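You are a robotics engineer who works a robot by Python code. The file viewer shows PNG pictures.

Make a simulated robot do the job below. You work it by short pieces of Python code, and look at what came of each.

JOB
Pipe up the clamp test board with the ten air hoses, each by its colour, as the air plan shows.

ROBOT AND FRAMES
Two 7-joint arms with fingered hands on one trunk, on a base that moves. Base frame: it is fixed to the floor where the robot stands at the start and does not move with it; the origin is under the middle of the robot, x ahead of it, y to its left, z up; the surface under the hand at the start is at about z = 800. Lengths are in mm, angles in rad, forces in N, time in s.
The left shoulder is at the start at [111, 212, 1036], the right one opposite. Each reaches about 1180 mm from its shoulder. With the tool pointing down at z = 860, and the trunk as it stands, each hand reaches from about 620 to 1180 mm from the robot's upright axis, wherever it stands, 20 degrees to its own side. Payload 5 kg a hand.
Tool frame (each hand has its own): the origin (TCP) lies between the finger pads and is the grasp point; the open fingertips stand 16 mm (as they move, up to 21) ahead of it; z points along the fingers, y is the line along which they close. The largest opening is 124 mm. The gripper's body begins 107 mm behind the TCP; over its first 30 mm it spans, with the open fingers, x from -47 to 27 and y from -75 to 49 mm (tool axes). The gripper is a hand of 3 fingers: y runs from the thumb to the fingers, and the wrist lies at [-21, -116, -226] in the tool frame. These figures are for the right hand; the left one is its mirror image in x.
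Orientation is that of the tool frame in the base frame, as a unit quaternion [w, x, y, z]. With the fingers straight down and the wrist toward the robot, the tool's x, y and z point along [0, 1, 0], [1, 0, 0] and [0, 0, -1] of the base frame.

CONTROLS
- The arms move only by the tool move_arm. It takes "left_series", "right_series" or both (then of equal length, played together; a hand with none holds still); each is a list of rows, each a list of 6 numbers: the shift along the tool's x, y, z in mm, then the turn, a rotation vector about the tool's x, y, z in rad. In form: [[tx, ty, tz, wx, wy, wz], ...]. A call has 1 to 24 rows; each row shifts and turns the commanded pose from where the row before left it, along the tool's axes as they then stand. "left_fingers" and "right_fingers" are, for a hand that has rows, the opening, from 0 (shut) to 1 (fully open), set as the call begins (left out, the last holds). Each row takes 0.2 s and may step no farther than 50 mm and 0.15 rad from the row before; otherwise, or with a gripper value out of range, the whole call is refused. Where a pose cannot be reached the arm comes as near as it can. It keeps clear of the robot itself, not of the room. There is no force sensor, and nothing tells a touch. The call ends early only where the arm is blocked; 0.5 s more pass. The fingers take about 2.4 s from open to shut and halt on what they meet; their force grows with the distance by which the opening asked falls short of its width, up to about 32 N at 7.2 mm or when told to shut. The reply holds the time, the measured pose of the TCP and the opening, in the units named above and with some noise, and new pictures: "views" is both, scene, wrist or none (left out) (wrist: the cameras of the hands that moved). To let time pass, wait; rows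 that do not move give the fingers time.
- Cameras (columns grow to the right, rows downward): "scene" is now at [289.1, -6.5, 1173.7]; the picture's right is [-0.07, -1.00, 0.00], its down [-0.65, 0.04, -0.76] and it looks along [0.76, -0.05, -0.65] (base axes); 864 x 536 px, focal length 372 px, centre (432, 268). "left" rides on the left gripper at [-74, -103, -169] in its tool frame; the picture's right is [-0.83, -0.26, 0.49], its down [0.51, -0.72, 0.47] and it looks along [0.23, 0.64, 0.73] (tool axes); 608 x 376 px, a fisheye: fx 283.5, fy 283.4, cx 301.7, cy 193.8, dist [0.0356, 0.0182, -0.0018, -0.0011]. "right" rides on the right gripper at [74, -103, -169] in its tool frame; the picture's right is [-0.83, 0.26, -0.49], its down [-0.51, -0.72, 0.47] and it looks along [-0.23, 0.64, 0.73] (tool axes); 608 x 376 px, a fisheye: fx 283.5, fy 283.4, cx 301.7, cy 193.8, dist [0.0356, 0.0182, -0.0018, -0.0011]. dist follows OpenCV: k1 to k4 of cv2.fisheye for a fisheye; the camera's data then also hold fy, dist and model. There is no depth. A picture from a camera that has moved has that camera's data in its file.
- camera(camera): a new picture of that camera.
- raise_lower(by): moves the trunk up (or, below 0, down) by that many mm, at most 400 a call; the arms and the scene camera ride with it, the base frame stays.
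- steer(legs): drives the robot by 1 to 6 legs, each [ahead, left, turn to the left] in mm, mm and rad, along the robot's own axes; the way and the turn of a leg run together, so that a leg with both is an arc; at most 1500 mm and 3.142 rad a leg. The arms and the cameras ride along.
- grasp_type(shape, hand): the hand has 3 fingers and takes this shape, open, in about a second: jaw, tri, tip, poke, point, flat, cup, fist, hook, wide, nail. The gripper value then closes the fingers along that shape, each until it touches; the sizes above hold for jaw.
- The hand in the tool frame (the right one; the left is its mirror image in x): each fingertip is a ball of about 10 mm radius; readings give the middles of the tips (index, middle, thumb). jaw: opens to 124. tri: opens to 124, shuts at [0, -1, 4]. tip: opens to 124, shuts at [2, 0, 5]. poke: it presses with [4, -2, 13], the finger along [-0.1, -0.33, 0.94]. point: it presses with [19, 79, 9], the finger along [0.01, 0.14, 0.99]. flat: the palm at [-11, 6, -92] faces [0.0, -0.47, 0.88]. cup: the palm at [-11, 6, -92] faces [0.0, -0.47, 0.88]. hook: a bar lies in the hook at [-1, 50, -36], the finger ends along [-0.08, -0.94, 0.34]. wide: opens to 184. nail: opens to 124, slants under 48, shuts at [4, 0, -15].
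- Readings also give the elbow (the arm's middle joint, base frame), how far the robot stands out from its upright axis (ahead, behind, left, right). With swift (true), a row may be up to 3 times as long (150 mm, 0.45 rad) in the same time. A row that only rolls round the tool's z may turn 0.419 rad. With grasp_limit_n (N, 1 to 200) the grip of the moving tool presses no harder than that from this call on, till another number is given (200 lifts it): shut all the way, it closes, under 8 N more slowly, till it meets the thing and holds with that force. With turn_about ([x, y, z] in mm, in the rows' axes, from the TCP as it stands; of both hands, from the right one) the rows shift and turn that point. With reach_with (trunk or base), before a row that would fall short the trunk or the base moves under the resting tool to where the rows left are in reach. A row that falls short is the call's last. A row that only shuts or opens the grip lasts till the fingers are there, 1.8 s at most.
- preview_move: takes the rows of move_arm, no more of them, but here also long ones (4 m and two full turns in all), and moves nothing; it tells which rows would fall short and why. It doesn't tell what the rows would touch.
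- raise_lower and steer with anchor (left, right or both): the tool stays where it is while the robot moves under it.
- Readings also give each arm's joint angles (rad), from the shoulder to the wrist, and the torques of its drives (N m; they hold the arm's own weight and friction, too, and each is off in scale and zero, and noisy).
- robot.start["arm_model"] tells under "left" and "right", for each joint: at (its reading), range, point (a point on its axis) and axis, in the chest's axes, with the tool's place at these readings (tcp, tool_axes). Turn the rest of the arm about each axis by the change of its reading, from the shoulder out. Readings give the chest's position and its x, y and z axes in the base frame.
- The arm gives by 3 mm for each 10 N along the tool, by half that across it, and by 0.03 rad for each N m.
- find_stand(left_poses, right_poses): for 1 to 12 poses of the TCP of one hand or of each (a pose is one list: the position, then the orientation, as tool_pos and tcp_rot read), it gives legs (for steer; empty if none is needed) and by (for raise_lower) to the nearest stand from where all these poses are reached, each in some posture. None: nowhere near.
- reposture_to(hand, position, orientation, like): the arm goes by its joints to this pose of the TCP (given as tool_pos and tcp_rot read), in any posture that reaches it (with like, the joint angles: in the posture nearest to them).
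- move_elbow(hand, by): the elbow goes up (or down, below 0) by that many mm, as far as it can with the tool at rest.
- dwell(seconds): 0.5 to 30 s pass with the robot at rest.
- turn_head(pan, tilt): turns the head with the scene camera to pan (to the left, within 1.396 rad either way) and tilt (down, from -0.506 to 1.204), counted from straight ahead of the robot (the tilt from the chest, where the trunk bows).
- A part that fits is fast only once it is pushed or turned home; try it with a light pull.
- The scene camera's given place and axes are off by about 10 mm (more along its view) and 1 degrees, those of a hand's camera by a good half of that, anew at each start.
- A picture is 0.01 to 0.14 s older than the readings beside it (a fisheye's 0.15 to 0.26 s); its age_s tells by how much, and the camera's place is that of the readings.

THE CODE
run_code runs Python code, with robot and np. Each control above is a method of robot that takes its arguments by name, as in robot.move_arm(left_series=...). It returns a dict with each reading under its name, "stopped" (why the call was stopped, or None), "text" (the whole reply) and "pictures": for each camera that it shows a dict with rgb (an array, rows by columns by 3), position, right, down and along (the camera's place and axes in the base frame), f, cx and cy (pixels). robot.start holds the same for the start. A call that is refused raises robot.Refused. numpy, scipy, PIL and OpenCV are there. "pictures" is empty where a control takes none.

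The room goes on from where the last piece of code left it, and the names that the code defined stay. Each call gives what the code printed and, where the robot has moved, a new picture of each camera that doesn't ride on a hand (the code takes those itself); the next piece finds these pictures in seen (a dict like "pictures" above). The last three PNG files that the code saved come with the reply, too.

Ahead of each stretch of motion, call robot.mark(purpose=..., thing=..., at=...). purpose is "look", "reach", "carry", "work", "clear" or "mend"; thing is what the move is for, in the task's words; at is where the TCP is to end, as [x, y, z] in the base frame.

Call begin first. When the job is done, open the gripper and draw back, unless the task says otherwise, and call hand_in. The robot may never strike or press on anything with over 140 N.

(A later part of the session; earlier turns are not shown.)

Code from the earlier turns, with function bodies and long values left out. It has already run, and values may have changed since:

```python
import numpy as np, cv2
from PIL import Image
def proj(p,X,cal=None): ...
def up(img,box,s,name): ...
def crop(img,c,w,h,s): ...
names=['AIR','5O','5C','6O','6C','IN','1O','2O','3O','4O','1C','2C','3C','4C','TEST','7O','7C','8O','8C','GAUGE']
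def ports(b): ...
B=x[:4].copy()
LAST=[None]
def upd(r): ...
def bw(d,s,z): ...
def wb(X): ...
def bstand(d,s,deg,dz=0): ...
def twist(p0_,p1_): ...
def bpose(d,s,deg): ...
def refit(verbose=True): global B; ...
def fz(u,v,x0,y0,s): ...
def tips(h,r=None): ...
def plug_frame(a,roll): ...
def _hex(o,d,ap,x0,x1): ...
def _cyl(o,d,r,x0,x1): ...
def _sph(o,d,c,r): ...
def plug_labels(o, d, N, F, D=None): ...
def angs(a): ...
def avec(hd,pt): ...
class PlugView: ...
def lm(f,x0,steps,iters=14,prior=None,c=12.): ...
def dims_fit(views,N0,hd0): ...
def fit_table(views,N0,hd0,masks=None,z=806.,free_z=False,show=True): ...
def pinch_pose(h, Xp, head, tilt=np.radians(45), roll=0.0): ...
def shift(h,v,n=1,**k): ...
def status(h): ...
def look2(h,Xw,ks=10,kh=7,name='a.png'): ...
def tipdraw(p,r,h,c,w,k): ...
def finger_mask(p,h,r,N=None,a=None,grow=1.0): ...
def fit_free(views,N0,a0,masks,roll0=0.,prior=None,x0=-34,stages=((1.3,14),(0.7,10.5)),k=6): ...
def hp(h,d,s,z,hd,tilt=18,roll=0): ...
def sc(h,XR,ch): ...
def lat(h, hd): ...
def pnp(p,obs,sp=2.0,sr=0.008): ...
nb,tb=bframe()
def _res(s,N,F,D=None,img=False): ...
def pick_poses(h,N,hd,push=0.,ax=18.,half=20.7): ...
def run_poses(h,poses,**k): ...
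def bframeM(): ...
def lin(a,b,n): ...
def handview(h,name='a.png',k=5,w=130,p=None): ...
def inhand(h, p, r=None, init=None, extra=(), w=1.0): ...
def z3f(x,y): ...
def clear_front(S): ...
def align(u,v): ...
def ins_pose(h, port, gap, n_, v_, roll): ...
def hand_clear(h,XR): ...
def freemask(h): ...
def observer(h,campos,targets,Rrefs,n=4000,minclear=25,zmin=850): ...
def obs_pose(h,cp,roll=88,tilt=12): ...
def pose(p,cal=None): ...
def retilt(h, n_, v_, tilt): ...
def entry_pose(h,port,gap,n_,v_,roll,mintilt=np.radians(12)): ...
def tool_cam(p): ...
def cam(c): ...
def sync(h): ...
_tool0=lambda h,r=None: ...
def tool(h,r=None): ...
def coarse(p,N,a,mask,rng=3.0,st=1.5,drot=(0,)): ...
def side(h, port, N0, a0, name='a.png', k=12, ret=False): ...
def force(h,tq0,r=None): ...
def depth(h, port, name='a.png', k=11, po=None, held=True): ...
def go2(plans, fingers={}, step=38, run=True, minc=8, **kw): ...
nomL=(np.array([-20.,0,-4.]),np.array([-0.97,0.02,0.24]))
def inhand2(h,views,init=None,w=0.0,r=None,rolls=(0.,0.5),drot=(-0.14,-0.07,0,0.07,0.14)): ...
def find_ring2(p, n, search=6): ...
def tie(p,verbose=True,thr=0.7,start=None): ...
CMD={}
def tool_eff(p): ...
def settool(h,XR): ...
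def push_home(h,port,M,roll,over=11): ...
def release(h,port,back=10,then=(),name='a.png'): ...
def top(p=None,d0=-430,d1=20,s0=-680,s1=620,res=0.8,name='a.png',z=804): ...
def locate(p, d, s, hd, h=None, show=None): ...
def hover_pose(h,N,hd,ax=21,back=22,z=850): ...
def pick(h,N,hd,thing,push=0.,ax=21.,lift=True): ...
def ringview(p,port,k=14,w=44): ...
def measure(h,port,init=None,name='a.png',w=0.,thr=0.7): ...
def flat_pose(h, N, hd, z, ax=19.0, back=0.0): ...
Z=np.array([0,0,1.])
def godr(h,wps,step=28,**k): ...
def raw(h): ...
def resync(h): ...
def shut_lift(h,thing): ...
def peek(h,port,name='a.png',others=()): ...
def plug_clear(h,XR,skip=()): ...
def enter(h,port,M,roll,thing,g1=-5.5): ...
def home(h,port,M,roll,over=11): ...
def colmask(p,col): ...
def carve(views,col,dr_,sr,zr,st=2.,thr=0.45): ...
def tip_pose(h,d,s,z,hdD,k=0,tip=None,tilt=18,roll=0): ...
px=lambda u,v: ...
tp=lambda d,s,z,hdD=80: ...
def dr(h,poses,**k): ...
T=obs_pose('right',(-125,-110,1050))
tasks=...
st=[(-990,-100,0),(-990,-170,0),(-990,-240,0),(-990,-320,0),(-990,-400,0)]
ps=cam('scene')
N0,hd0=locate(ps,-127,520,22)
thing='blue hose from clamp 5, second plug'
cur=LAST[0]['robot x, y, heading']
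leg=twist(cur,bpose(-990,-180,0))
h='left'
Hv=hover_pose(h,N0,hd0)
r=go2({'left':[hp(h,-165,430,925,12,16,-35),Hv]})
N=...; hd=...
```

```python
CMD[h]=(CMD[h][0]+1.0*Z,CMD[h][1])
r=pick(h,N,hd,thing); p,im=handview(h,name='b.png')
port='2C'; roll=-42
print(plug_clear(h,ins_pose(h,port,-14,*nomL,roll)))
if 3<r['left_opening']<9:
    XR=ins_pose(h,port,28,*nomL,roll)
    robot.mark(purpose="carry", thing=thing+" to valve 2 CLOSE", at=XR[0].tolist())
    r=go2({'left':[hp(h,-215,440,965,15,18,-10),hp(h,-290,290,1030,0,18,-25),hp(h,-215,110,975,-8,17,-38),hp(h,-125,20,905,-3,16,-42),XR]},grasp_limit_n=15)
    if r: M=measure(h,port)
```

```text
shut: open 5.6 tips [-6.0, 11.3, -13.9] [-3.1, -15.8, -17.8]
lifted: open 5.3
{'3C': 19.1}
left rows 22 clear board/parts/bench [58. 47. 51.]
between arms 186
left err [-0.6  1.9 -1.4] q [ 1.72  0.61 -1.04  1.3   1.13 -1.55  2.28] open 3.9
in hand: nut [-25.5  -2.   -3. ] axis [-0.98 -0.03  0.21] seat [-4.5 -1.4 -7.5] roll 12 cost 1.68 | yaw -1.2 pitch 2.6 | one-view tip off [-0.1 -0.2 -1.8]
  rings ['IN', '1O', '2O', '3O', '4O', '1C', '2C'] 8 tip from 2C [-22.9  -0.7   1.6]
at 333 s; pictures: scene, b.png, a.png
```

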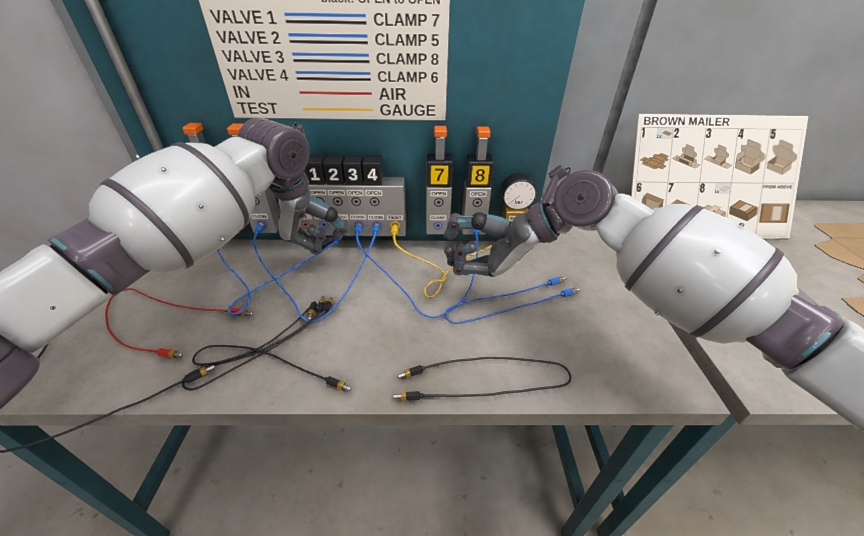

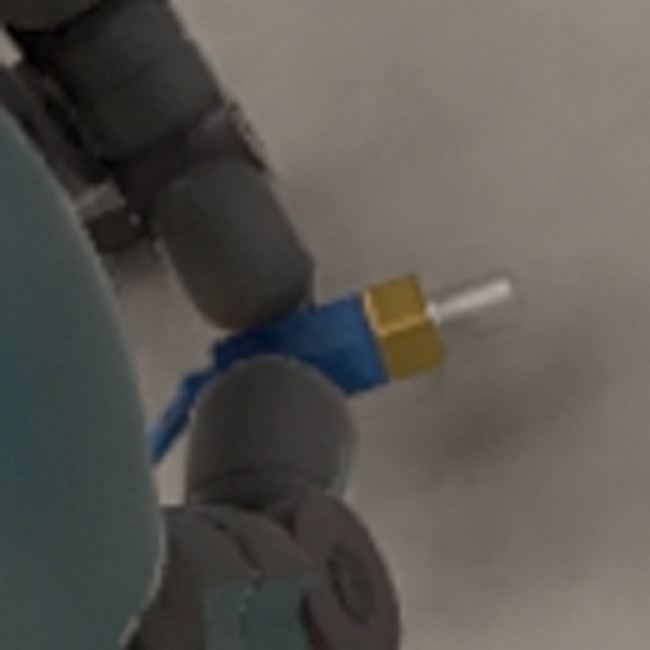

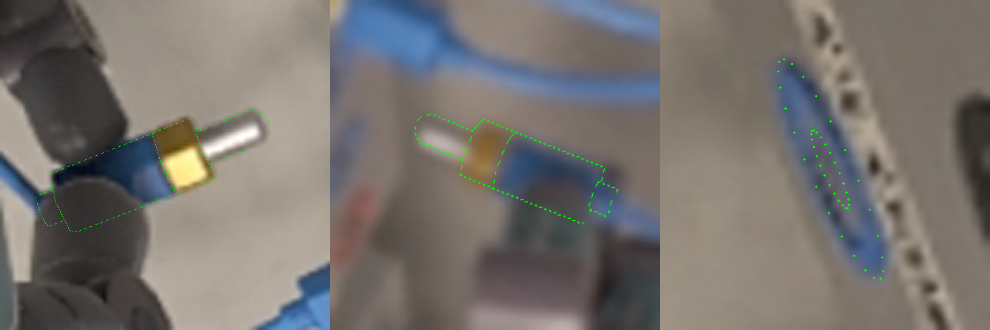

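```python
F,d=enter(h,port,M,roll,thing)
```

```text
entered: F [3.1 0.1 3. ]
  depth: nut 9.0 mm before the face, pitch 0, cost 1.56
at 334 s; pictures: scene, a.png
```

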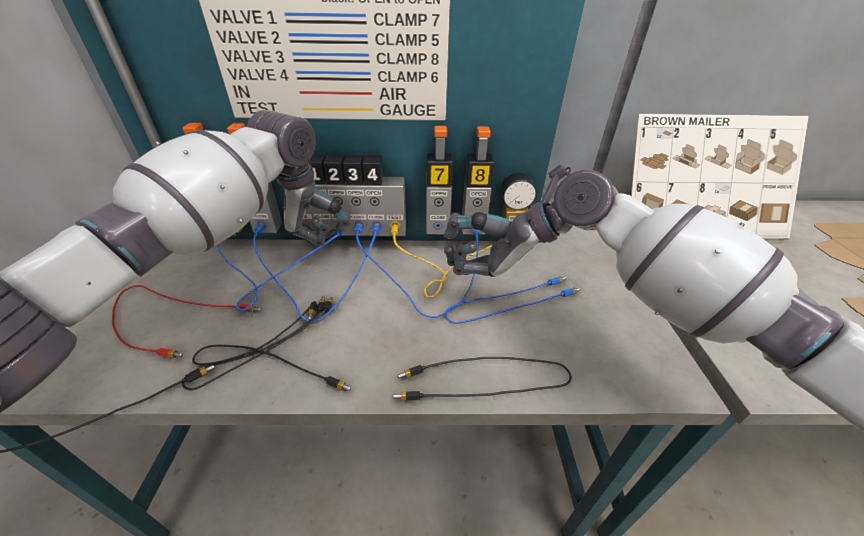

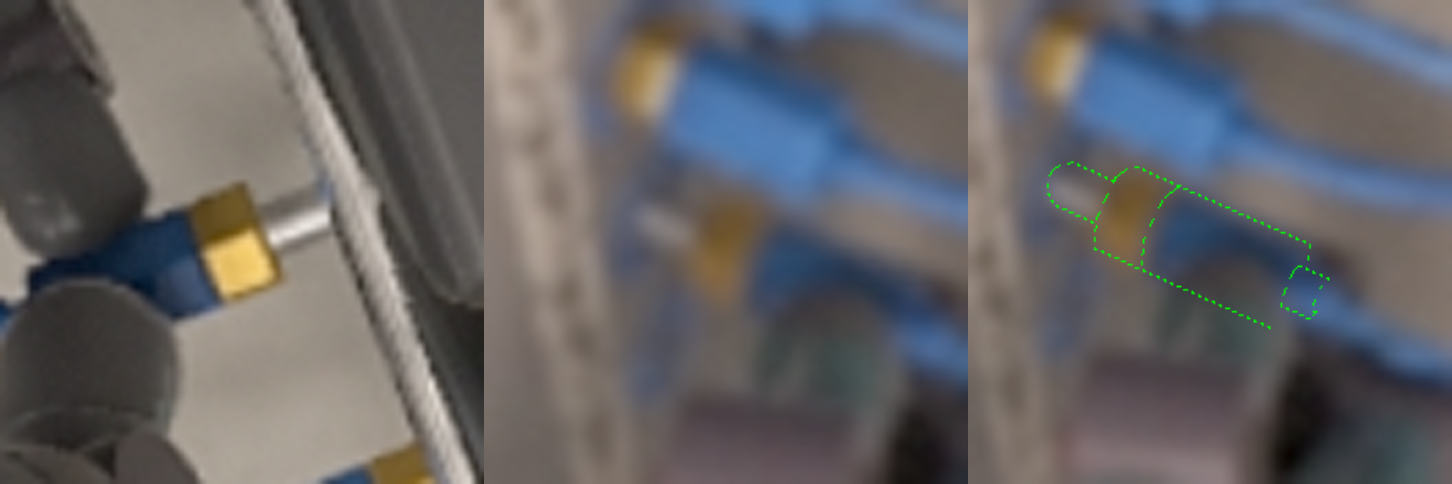

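```python
F,d=home(h,port,M,roll,over=13)
```

```text
pushed: F [23.7 -0.1  2.8] tips [-6.1, 11.7, -13.0] [1.4, -13.8, -17.1]
  depth: nut -1.0 mm before the face, pitch 0, cost 1.66
at 335 s; pictures: scene, a.png
```

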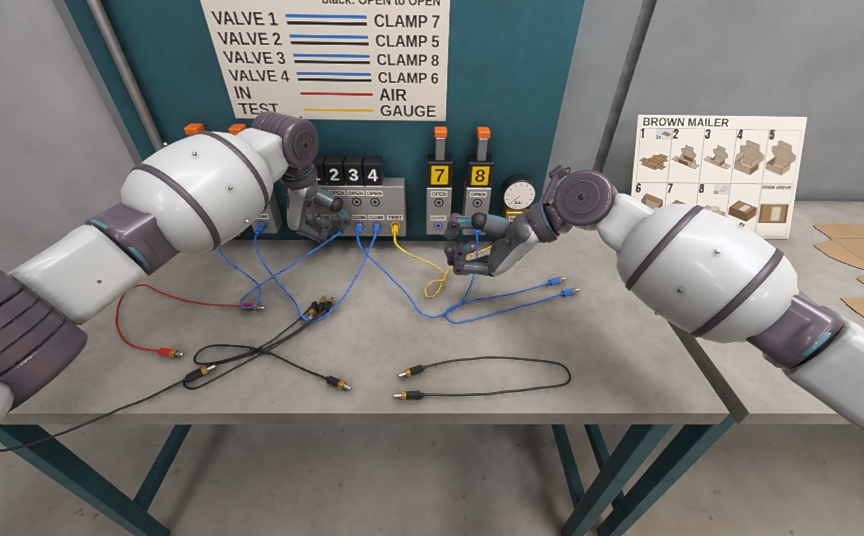

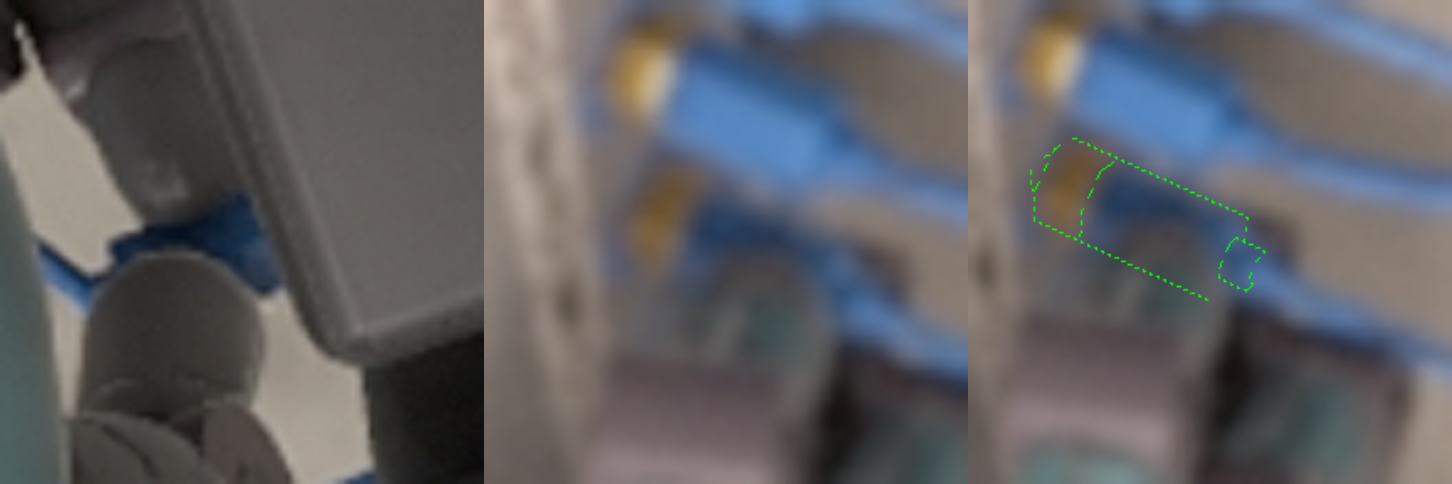

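```python
release(h,port,back=11)
ps=cam('scene'); top(ps,-430,0,-640,640,0.9,name='b.png'); up(ps['rgb'],(400,260,600,340),6.5,'c.png')
```

```text
unloaded F [-3.1 -1.3  3.9] opened 22.1
  depth: nut -0.0 mm before the face, pitch 0, cost 1.42
  depth: nut 0.5 mm before the face, pitch -3, cost 1.70
at 339 s; pictures: scene, a.png, b.png, c.png
```

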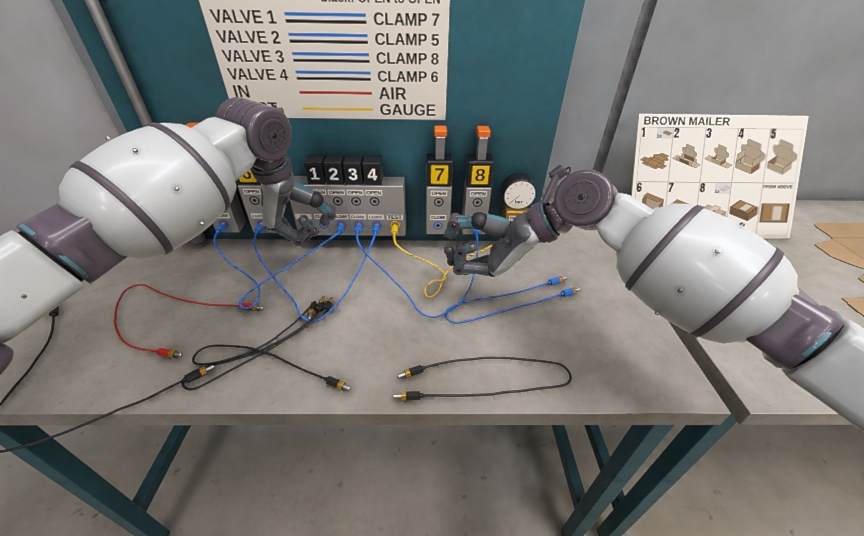

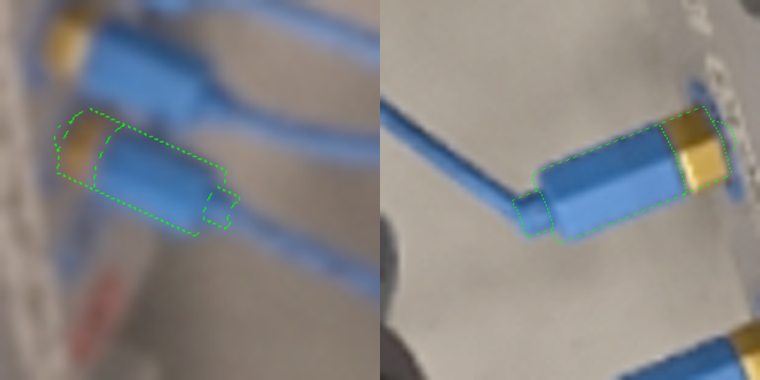

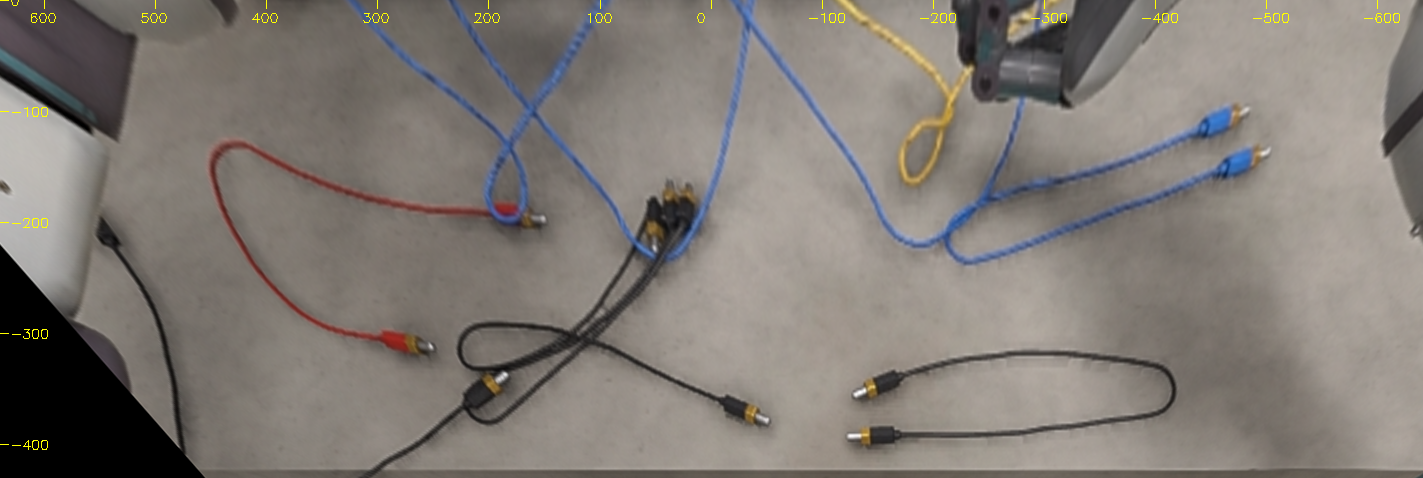

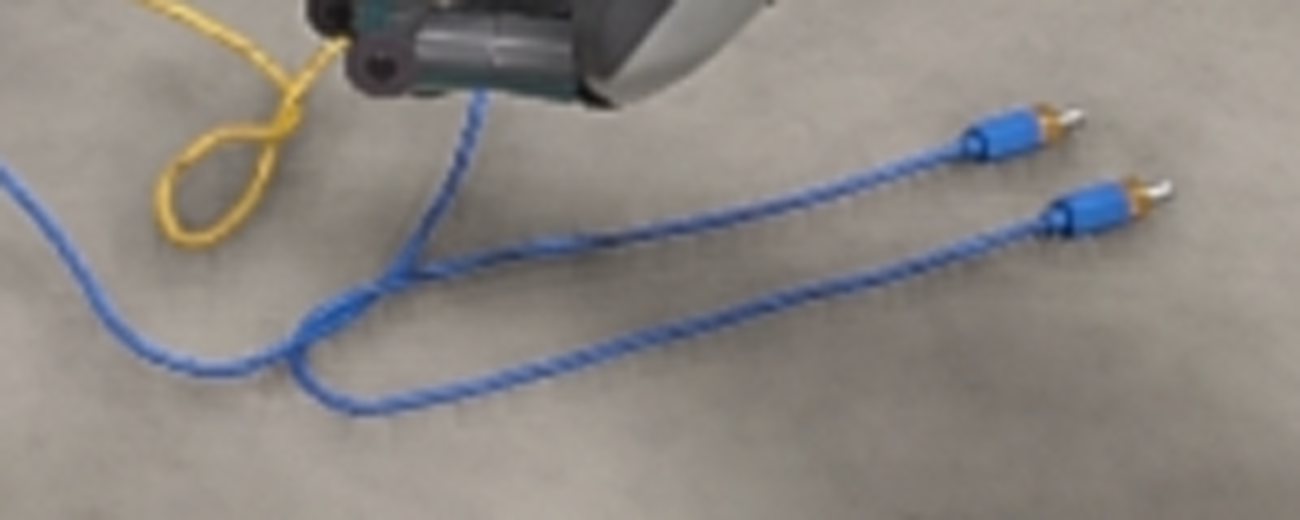

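```python
pr=cam('right'); pl=cam('left'); out=[]
for p_ in (pr,pl,ps):
    c=proj(p_,bw(-195,-228,805))[0]; print(c); out.append(np.clip((crop(p_['rgb'],c,70,70,7)/255.)**0.8*255,0,255).astype(np.uint8))
Image.fromarray(np.hstack(out)).save('a.png')
```

```text
[377.94 134.27]
[278.   432.77]
[452.86 307.21]
at 339 s; pictures: a.png
```

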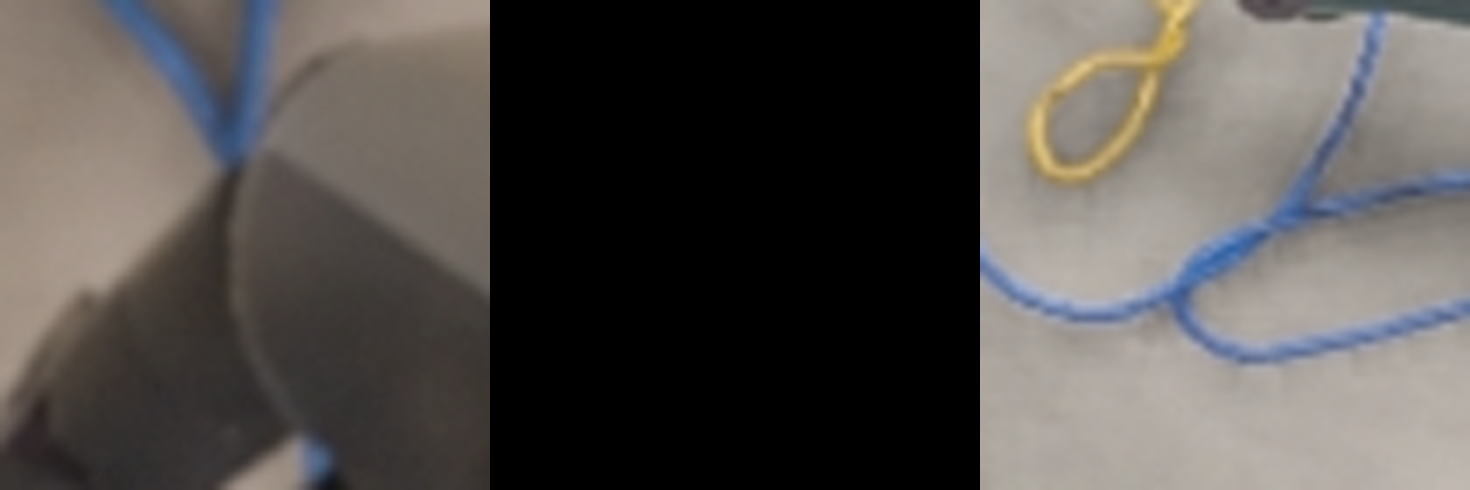

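```python
NF1,hF1=locate(ps,-103,-472,-72); NF2,hF2=locate(ps,-140,-492,-72)
CMD[h]=LAST[0]['left_raw']; settool(h,CMD[h])
g1=wb(NF1-19*avec(hF1,0)); g2=wb(NF2-19*avec(hF2,0)); hdF=np.degrees((hF1+hF2)/2-B[3]); print(g1,g2,hdF)
u=np.array([np.cos(np.radians(hdF+90)),np.sin(np.radians(hdF+90))]); av=np.array([np.cos(np.radians(hdF)),np.sin(np.radians(hdF))])
st0=g2[:2]+19*u
TIPW=[-1.5,37.2,-8.5]
Hv=tip_pose(h,*(st0-20*av),862,hdF,tip=TIPW,roll=-5)
thing='third blue hose, first plug'
robot.mark(purpose="reach", thing=thing, at=hp(h,g1[0],g1[1],811,hdF)[0].tolist())
r=go2({'left':[hp(h,-135,-20,950,-15,17,-32),hp(h,-165,-280,925,-55,18,-12),Hv],'right':[obs_pose('right',(-120,-640,1060)),obs_pose('right',(-110,-790,1060))]},fingers={'left':0.45})
if r:
    p=cam(h); tie(p); CMD[h]=tool_eff(p); settool(h,CMD[h])
    Image.fromarray(cv2.resize(p['rgb'],None,fx=1.6,fy=1.6,interpolation=cv2.INTER_CUBIC)).save('b.png')
    NF1,hF1=locate(p,*wb(NF1)[:2],hdF,h=h); NF2,hF2=locate(p,*wb(NF2)[:2],hdF,h=h)
```

```text
plug at [-105.  -470.3  806. ] heading -67.1 cost 1.54
plug at [-141.9 -488.8  806. ] heading -68.7 cost 1.51
[-112.43 -452.76  806.  ] [-148.83 -471.1   806.  ] -67.87843062421537
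left rows 17 clear board/parts/bench [72. 65. 60.]
right rows 17 clear board/parts/bench [153. 123.  78.]
between arms 118
left err [-1.5 -2.8  0.2] q [ 1.88 -0.04 -1.49  1.28  0.69 -1.5   1.97] open 55.7
right err [-0.1 -0.7  2.1] q [ 1.56  0.96 -0.78  1.04  2.03 -1.53  1.73] open 20.6
left rings ['IN', '1O', '2O', '3O', '4O', '7O', '7C', '8O'] rms 0.04 cal [-0.7  7.8  3.9] [0.23 0.09 0.32]
plug at [-106.4 -470.6  806. ] heading -68.5 cost 1.01
plug at [-143.5 -489.1  806. ] heading -69.9 cost 1.04
at 344 s; pictures: scene, b.png
```

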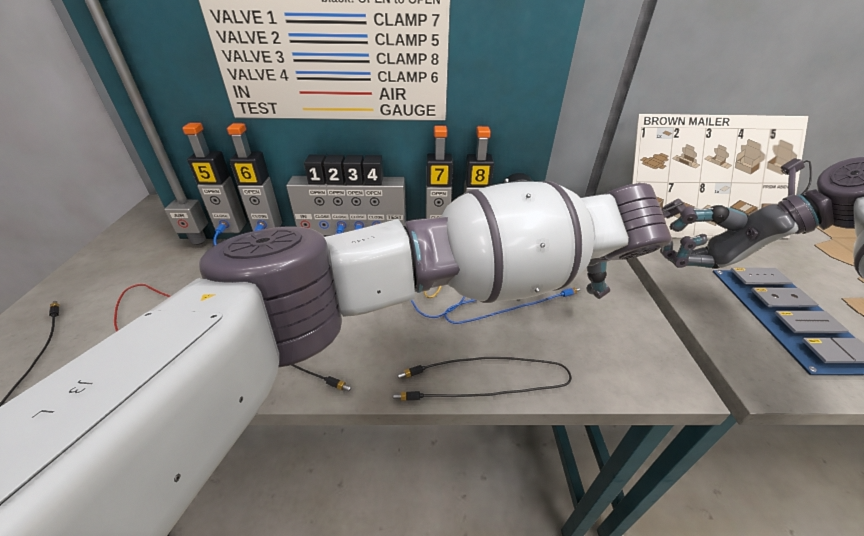

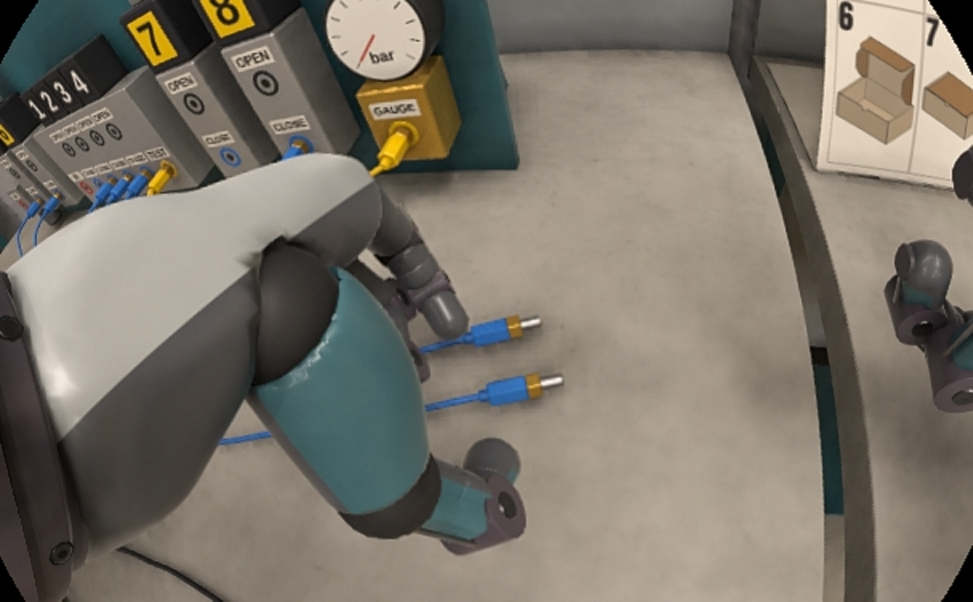

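```python
def sweep(h,N,hd,dist,thing,roll=None,ax=16.5,gap=19.5,side=1,z=815.3):
    # push the plug toward the thumb's side with the upright index (side=-1: with the index's back, the other way)
    a=avec(hd,0); l=lat(h,hd)*side; G=N-ax*a; hdD=np.degrees(hd-B[3]); roll=(-5 if h=='left' else 5) if roll is None else roll
    f=lambda o,z_:tip_pose(h,*wb(G+l*o)[:2],z_,hdD,roll=roll)
    end=13.5-dist; robot.mark(purpose="work", thing=thing, at=f(end,z)[0].tolist())
    k=int(np.ceil((gap-end)/15)); T0=f(gap,836)
    dr(h,lin(CMD[h],T0,max(2,int(np.ceil(np.linalg.norm(T0[0]-CMD[h][0])/22))))+[f(gap,823),f(gap-1,z)]+[f(gap+(end-gap)*i/k,z) for i in range(1,k+1)])
    return f(end+4,z+14)
def to_hover(h,first,N,hd,thing,opening=0.16):
    Hv=hover_pose(h,N,hd,z=848); robot.mark(purpose="reach", thing=thing, at=pick_poses(h,N,hd,ax=21)[-1][0].tolist())
    dr(h,[first]+lin(first,Hv,max(5,int(np.ceil(np.linalg.norm(Hv[0]-first[0])/25)))),**{h+'_fingers':opening})
    p=cam(h); tie(p,verbose=False); CMD[h]=tool_eff(p); settool(h,CMD[h]); return p
up1=sweep(h,NF2,hF2,38,"front blue plug, slid away from its partner")
p=to_hover(h,up1,NF1,hF1,thing)
N,hd=locate(p,*wb(NF1)[:2],hdF,h=h,show='a.png')
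Image.fromarray(cv2.resize(p['rgb'],None,fx=1.6,fy=1.6,interpolation=cv2.INTER_CUBIC)).save('b.png'); print(LAST[0]['left_opening'])
```

```text
plug at [-105.3 -470.1  806. ] heading -68.5 cost 0.93
20.2
at 347 s; pictures: scene, a.png, b.png
```

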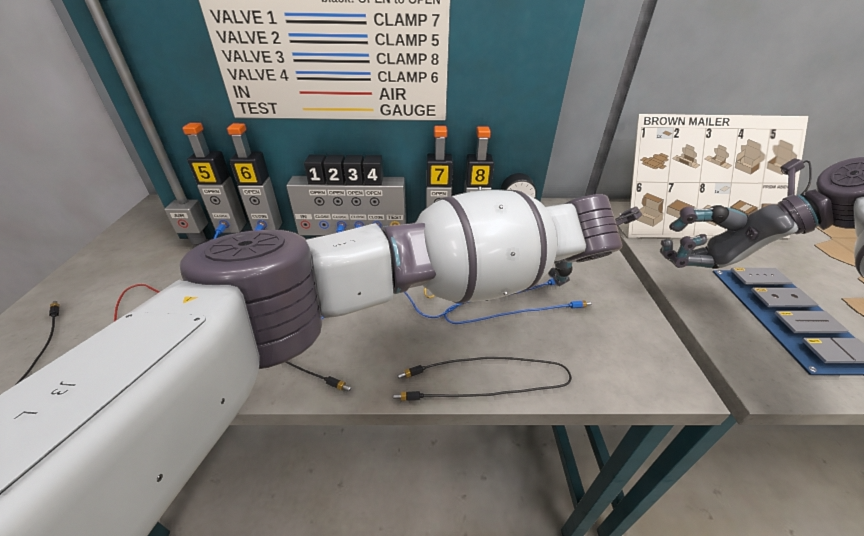

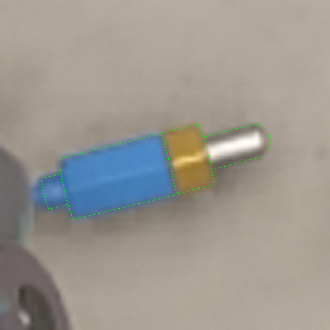

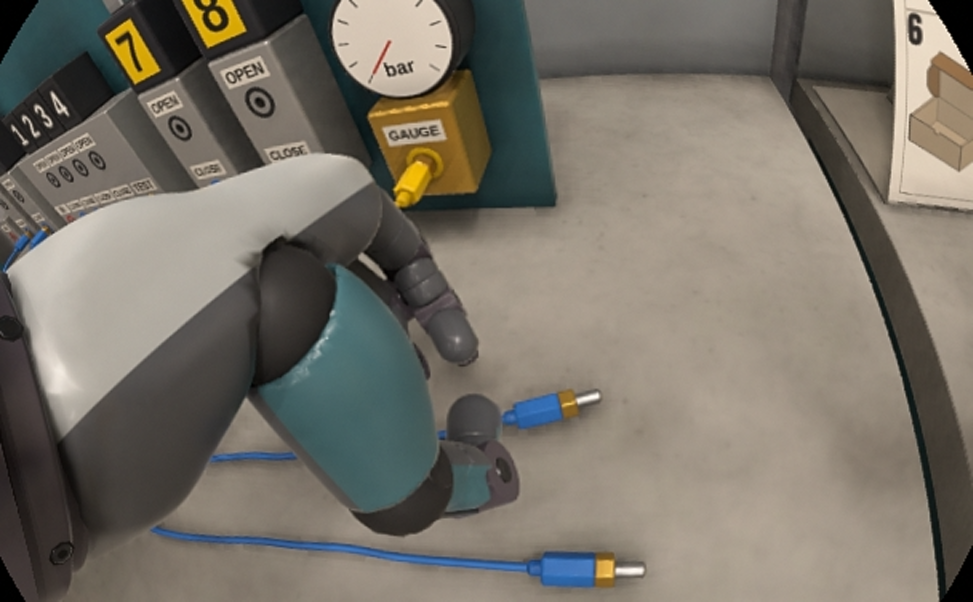

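```python
r=pick(h,N,hd,thing); p,im=handview(h,name='b.png')
port='7C'; roll=-20
print(plug_clear(h,ins_pose(h,port,-14,*nomL,roll)))
if 3<r['left_opening']<9:
    XR=ins_pose(h,port,28,*nomL,roll)
    robot.mark(purpose="carry", thing=thing+" to clamp 7 CLOSE", at=XR[0].tolist())
    r=go2({'left':[hp(h,-135,-385,915,-48,18,-8),hp(h,-125,-235,915,-12,16,-18),XR]},grasp_limit_n=15)
    if r: M=measure(h,port)
```

```text
shut: open 9.9 tips [-5.8, 13.3, -15.2] [-2.5, -15.0, -17.0]
lifted: open 9.1
{'TEST': 19.0, '8C': 33.7}
at 351 s; pictures: scene, b.png
```

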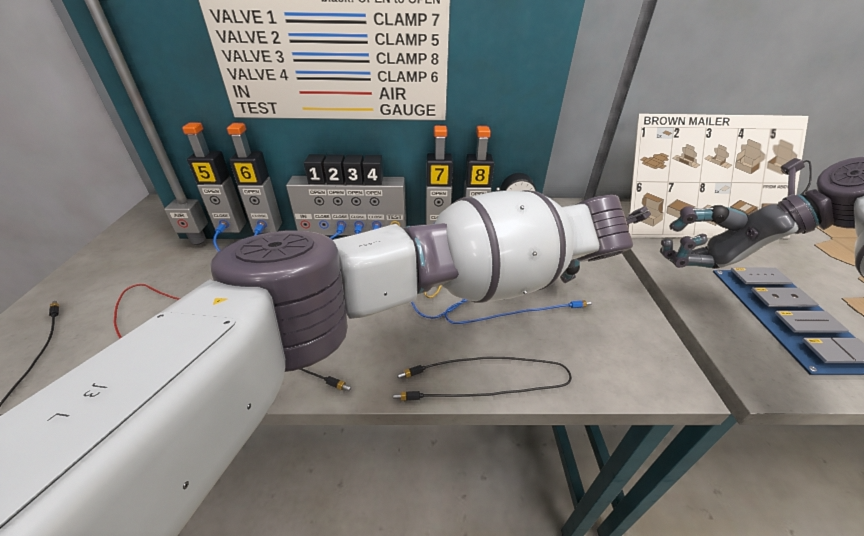

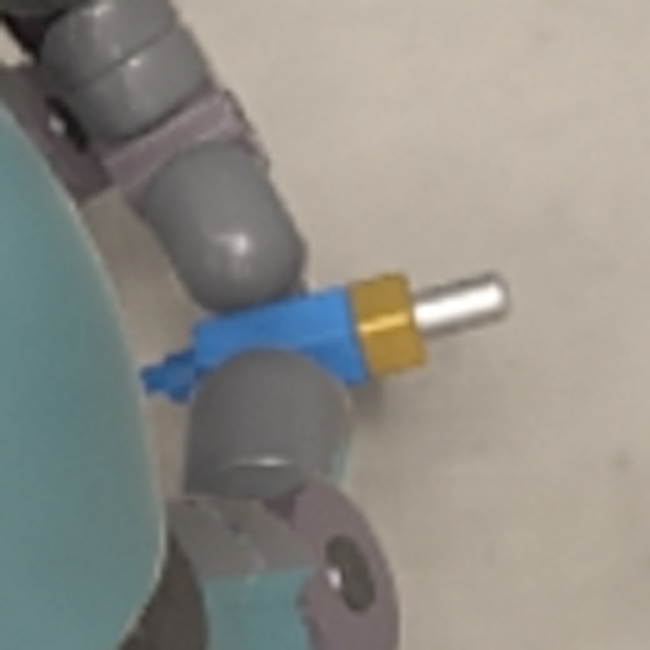

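```python
XR=ins_pose(h,port,28,*nomL,roll)
robot.mark(purpose="carry", thing=thing+" to clamp 7 CLOSE", at=XR[0].tolist())
r=go2({'left':[hp(h,-135,-385,915,-48,18,-8),hp(h,-125,-235,915,-12,16,-18),XR]},grasp_limit_n=15)
if r: M=measure(h,port)
```

```text
left rows 12 clear board/parts/bench [58. 27. 49.]
between arms 106
left err [-0.3 -2.8  0.9] q [ 1.91  0.18 -1.35  1.09  0.95 -1.74  2.52] open 5.3
in hand: nut [-22.8   0.9  -2.4] axis [-0.97 -0.01  0.25] seat [-4.5  1.1 -7.2] roll 28 cost 0.95 | yaw -1.9 pitch -0.4 | one-view tip off [ 0.2 -0.7  3.6]
  rings ['7O', '7C', '8O'] 0 tip from 7C [-26.2  -3.    0.3]
at 354 s; pictures: scene, a.png
```

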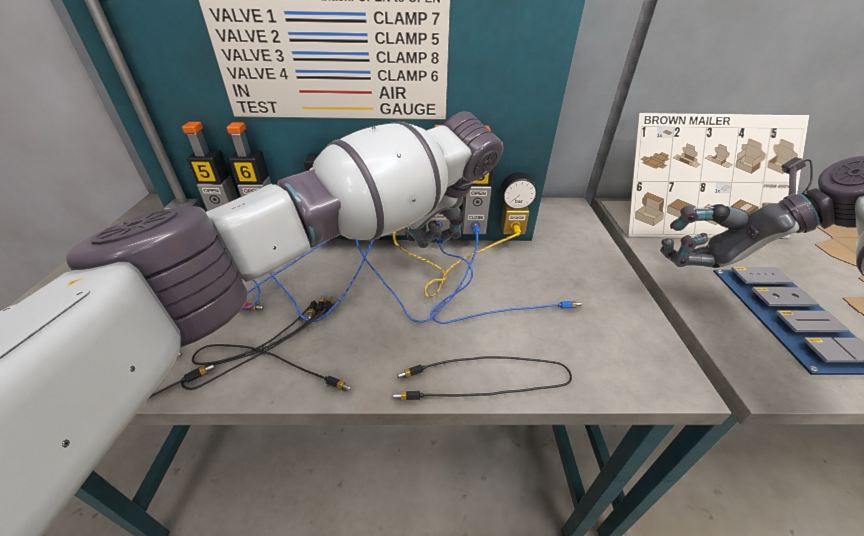

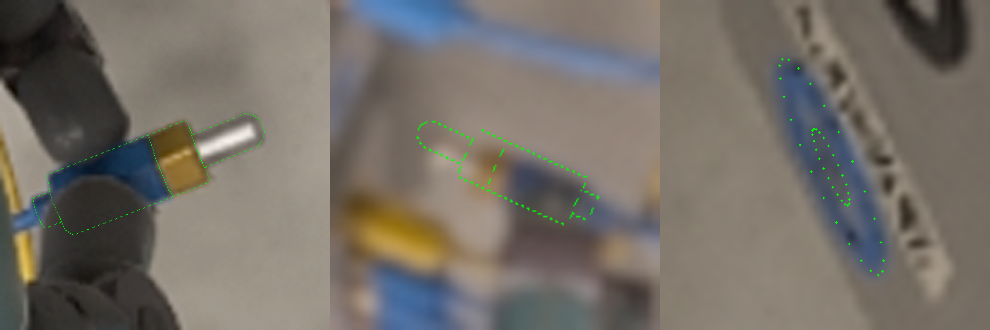

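```python
po=M['views'][1]
for n_ in names:
    uv,s_=find_ring2(po,n_,7)
    if uv is not None: print(n_,(uv-proj(po,ports(B)[n_])[0]).round(1),round(s_,2))
c=proj(po,bw(-20,-260,900))[0]; k=8; w=120; u0,v0=np.round(c).astype(int)-w//2
im=cv2.resize(po['rgb'][v0:v0+w,u0:u0+w],None,fx=k,fy=k,interpolation=cv2.INTER_CUBIC).copy()
for n_ in ('7O','7C','8O','8C','GAUGE','TEST'):
    for a_ in np.arange(12)*np.pi/6:
        q=((proj(po,ports(B)[n_]+11*(np.cos(a_)*tb+np.sin(a_)*Z))[0]-[u0,v0]+.5)*k).astype(int); cv2.circle(im,(int(q[0]),int(q[1])),1,(0,255,0),-1)
Image.fromarray(im).save('a.png')
```

```text
GAUGE [ 4.  -0.7] 0.66
at 354 s; pictures: a.png
```

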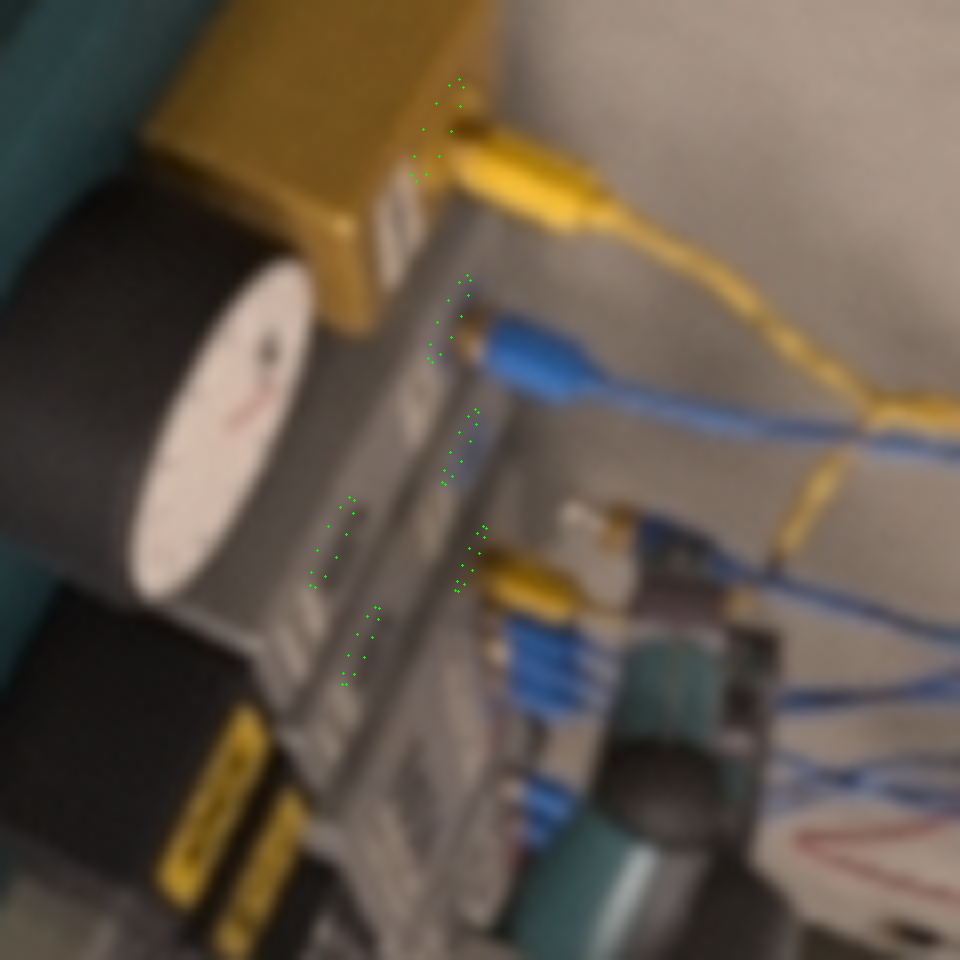

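```python
obs=[(po,n_,(np.array(q)+.5)/k-.5+[u0,v0],1.) for n_,q in (('7C',(467,453)),('8O',(340,548)),('7O',(369,650)))]
cc,e=pnp(po,obs,sp=2.5,sr=0.009); po['cal']=cc; print(e.round(2))
pw=M['views'][0]
n_,v_,ims=inhand2(h,[pw,po]); X,R=tool(h); print(bframeM()@(X+R@(n_+14*v_)-ports(B)[port]))
Image.fromarray(np.hstack(ims)).save('a.png')
```

```text
[[ 0.03 -0.1 ]
 [ 0.02 -0.01]
 [-0.06  0.11]]
in hand: nut [-23.1   0.4  -3.3] axis [-0.97 -0.01  0.24] seat [-4.5  0.6 -7.9] roll 28 cost 0.92 | yaw -1.9 pitch -0.0 | one-view tip off [ 0.2 -0.5  2.5]
[-26.13  -3.18   1.4 ]
at 354 s; pictures: a.png
```

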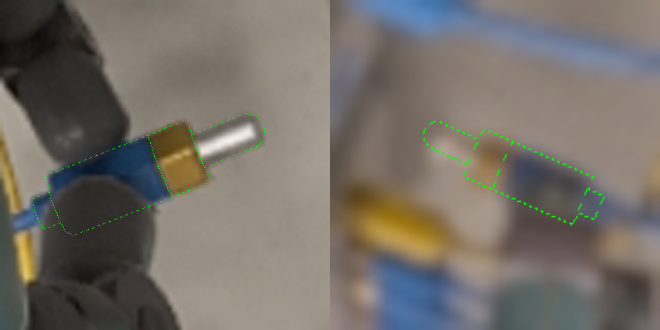

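```python
oc=R.T@(pose(pw)[0]-X); uu=(oc-n_)/np.linalg.norm(oc-n_)
M['n']=n_+2.0*uu; M['v']=v_; print(bframeM()@(X+R@(M['n']+14*v_)-ports(B)[port]))
F,d=enter(h,port,M,roll,thing)
```

```text
[-26.08  -3.61   3.35]
entered: F [ 2.9  0.9 -0. ]
  depth: nut 14.0 mm before the face, pitch -3, cost 1.23
at 356 s; pictures: scene, a.png
```

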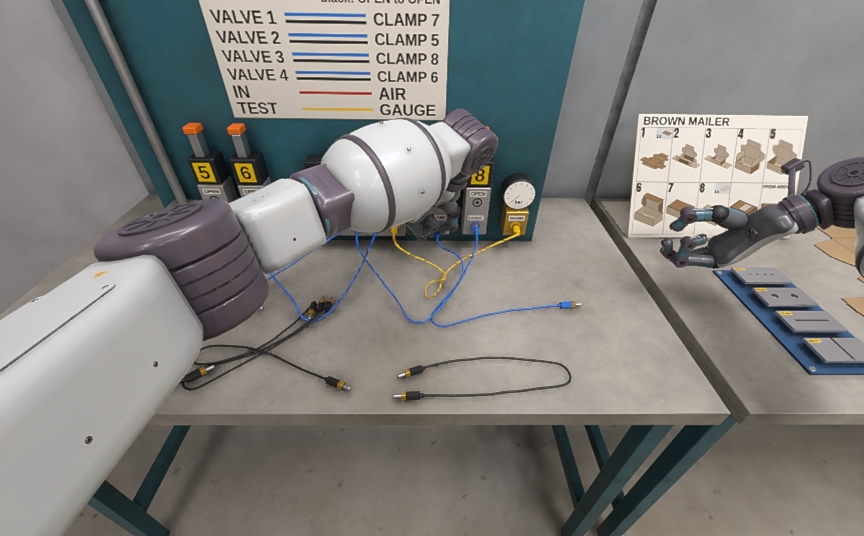

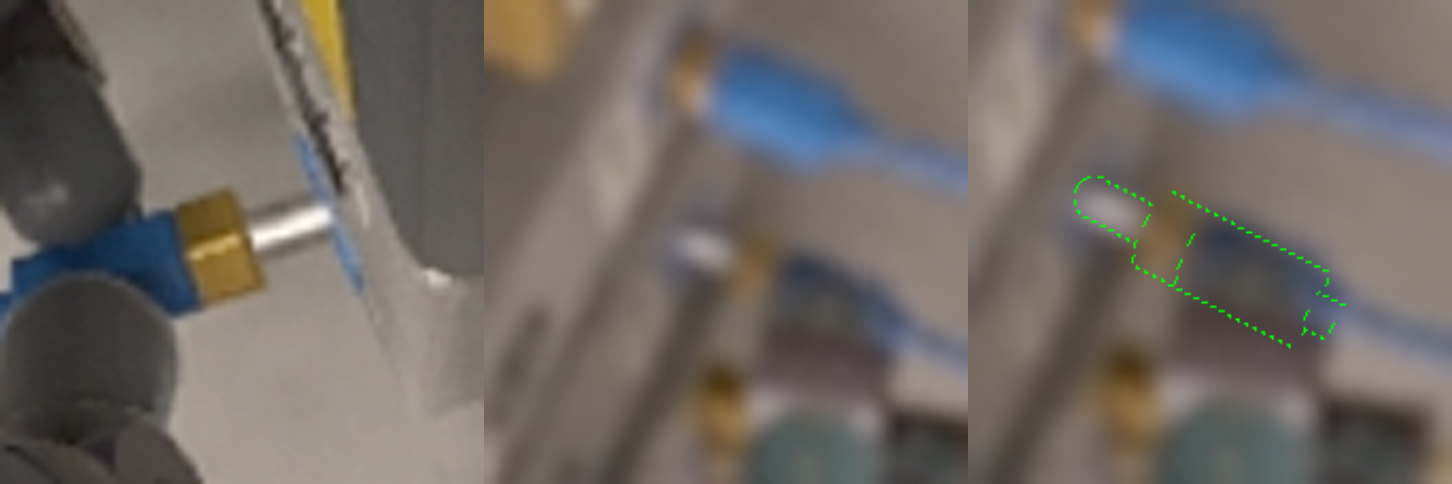

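```python
F,d=home(h,port,M,roll,over=13)
```

```text
pushed: F [23.4  1.2  2.1] tips [-4.8, 14.7, -13.9] [0.8, -11.9, -17.3]
  depth: nut 2.5 mm before the face, pitch 3, cost 1.25
at 357 s; pictures: scene, a.png
```

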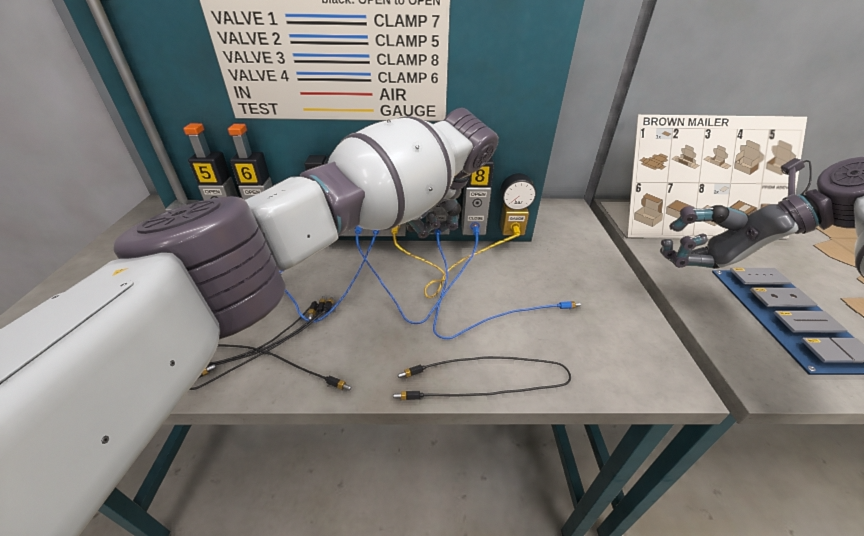

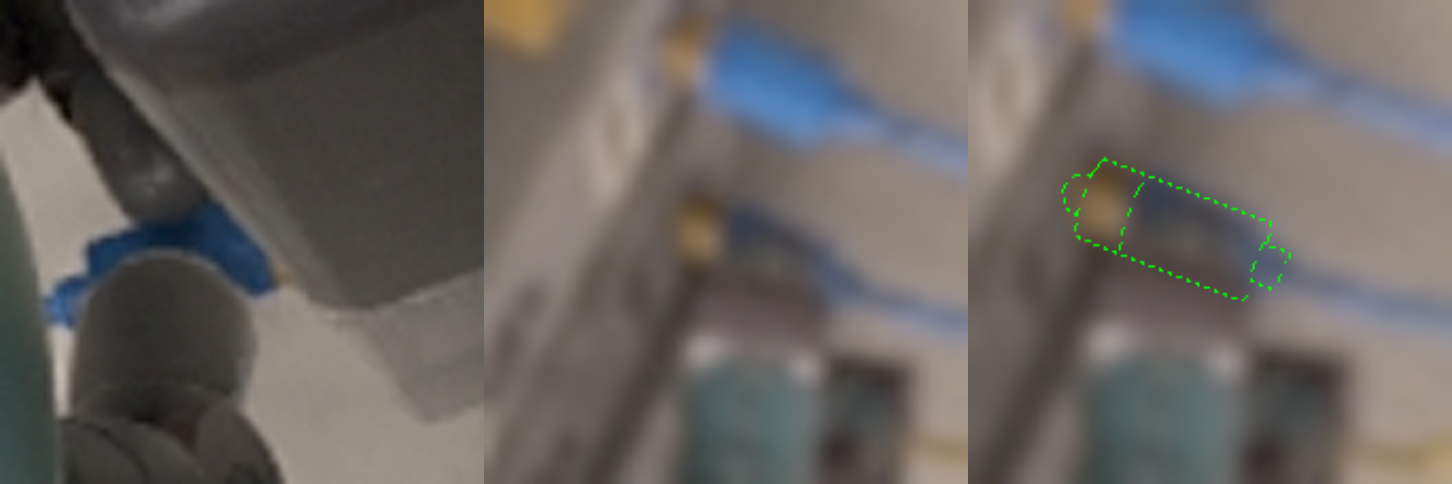

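```python
release(h,port,back=11)
ps=cam('scene'); top(ps,-430,0,-640,640,0.9,name='b.png');
```

```text
unloaded F [-3.   4.6 -1.4] opened 20.8
  depth: nut 3.5 mm before the face, pitch 3, cost 1.28
  depth: nut 1.0 mm before the face, pitch -3, cost 1.51
at 360 s; pictures: scene, a.png, b.png
```

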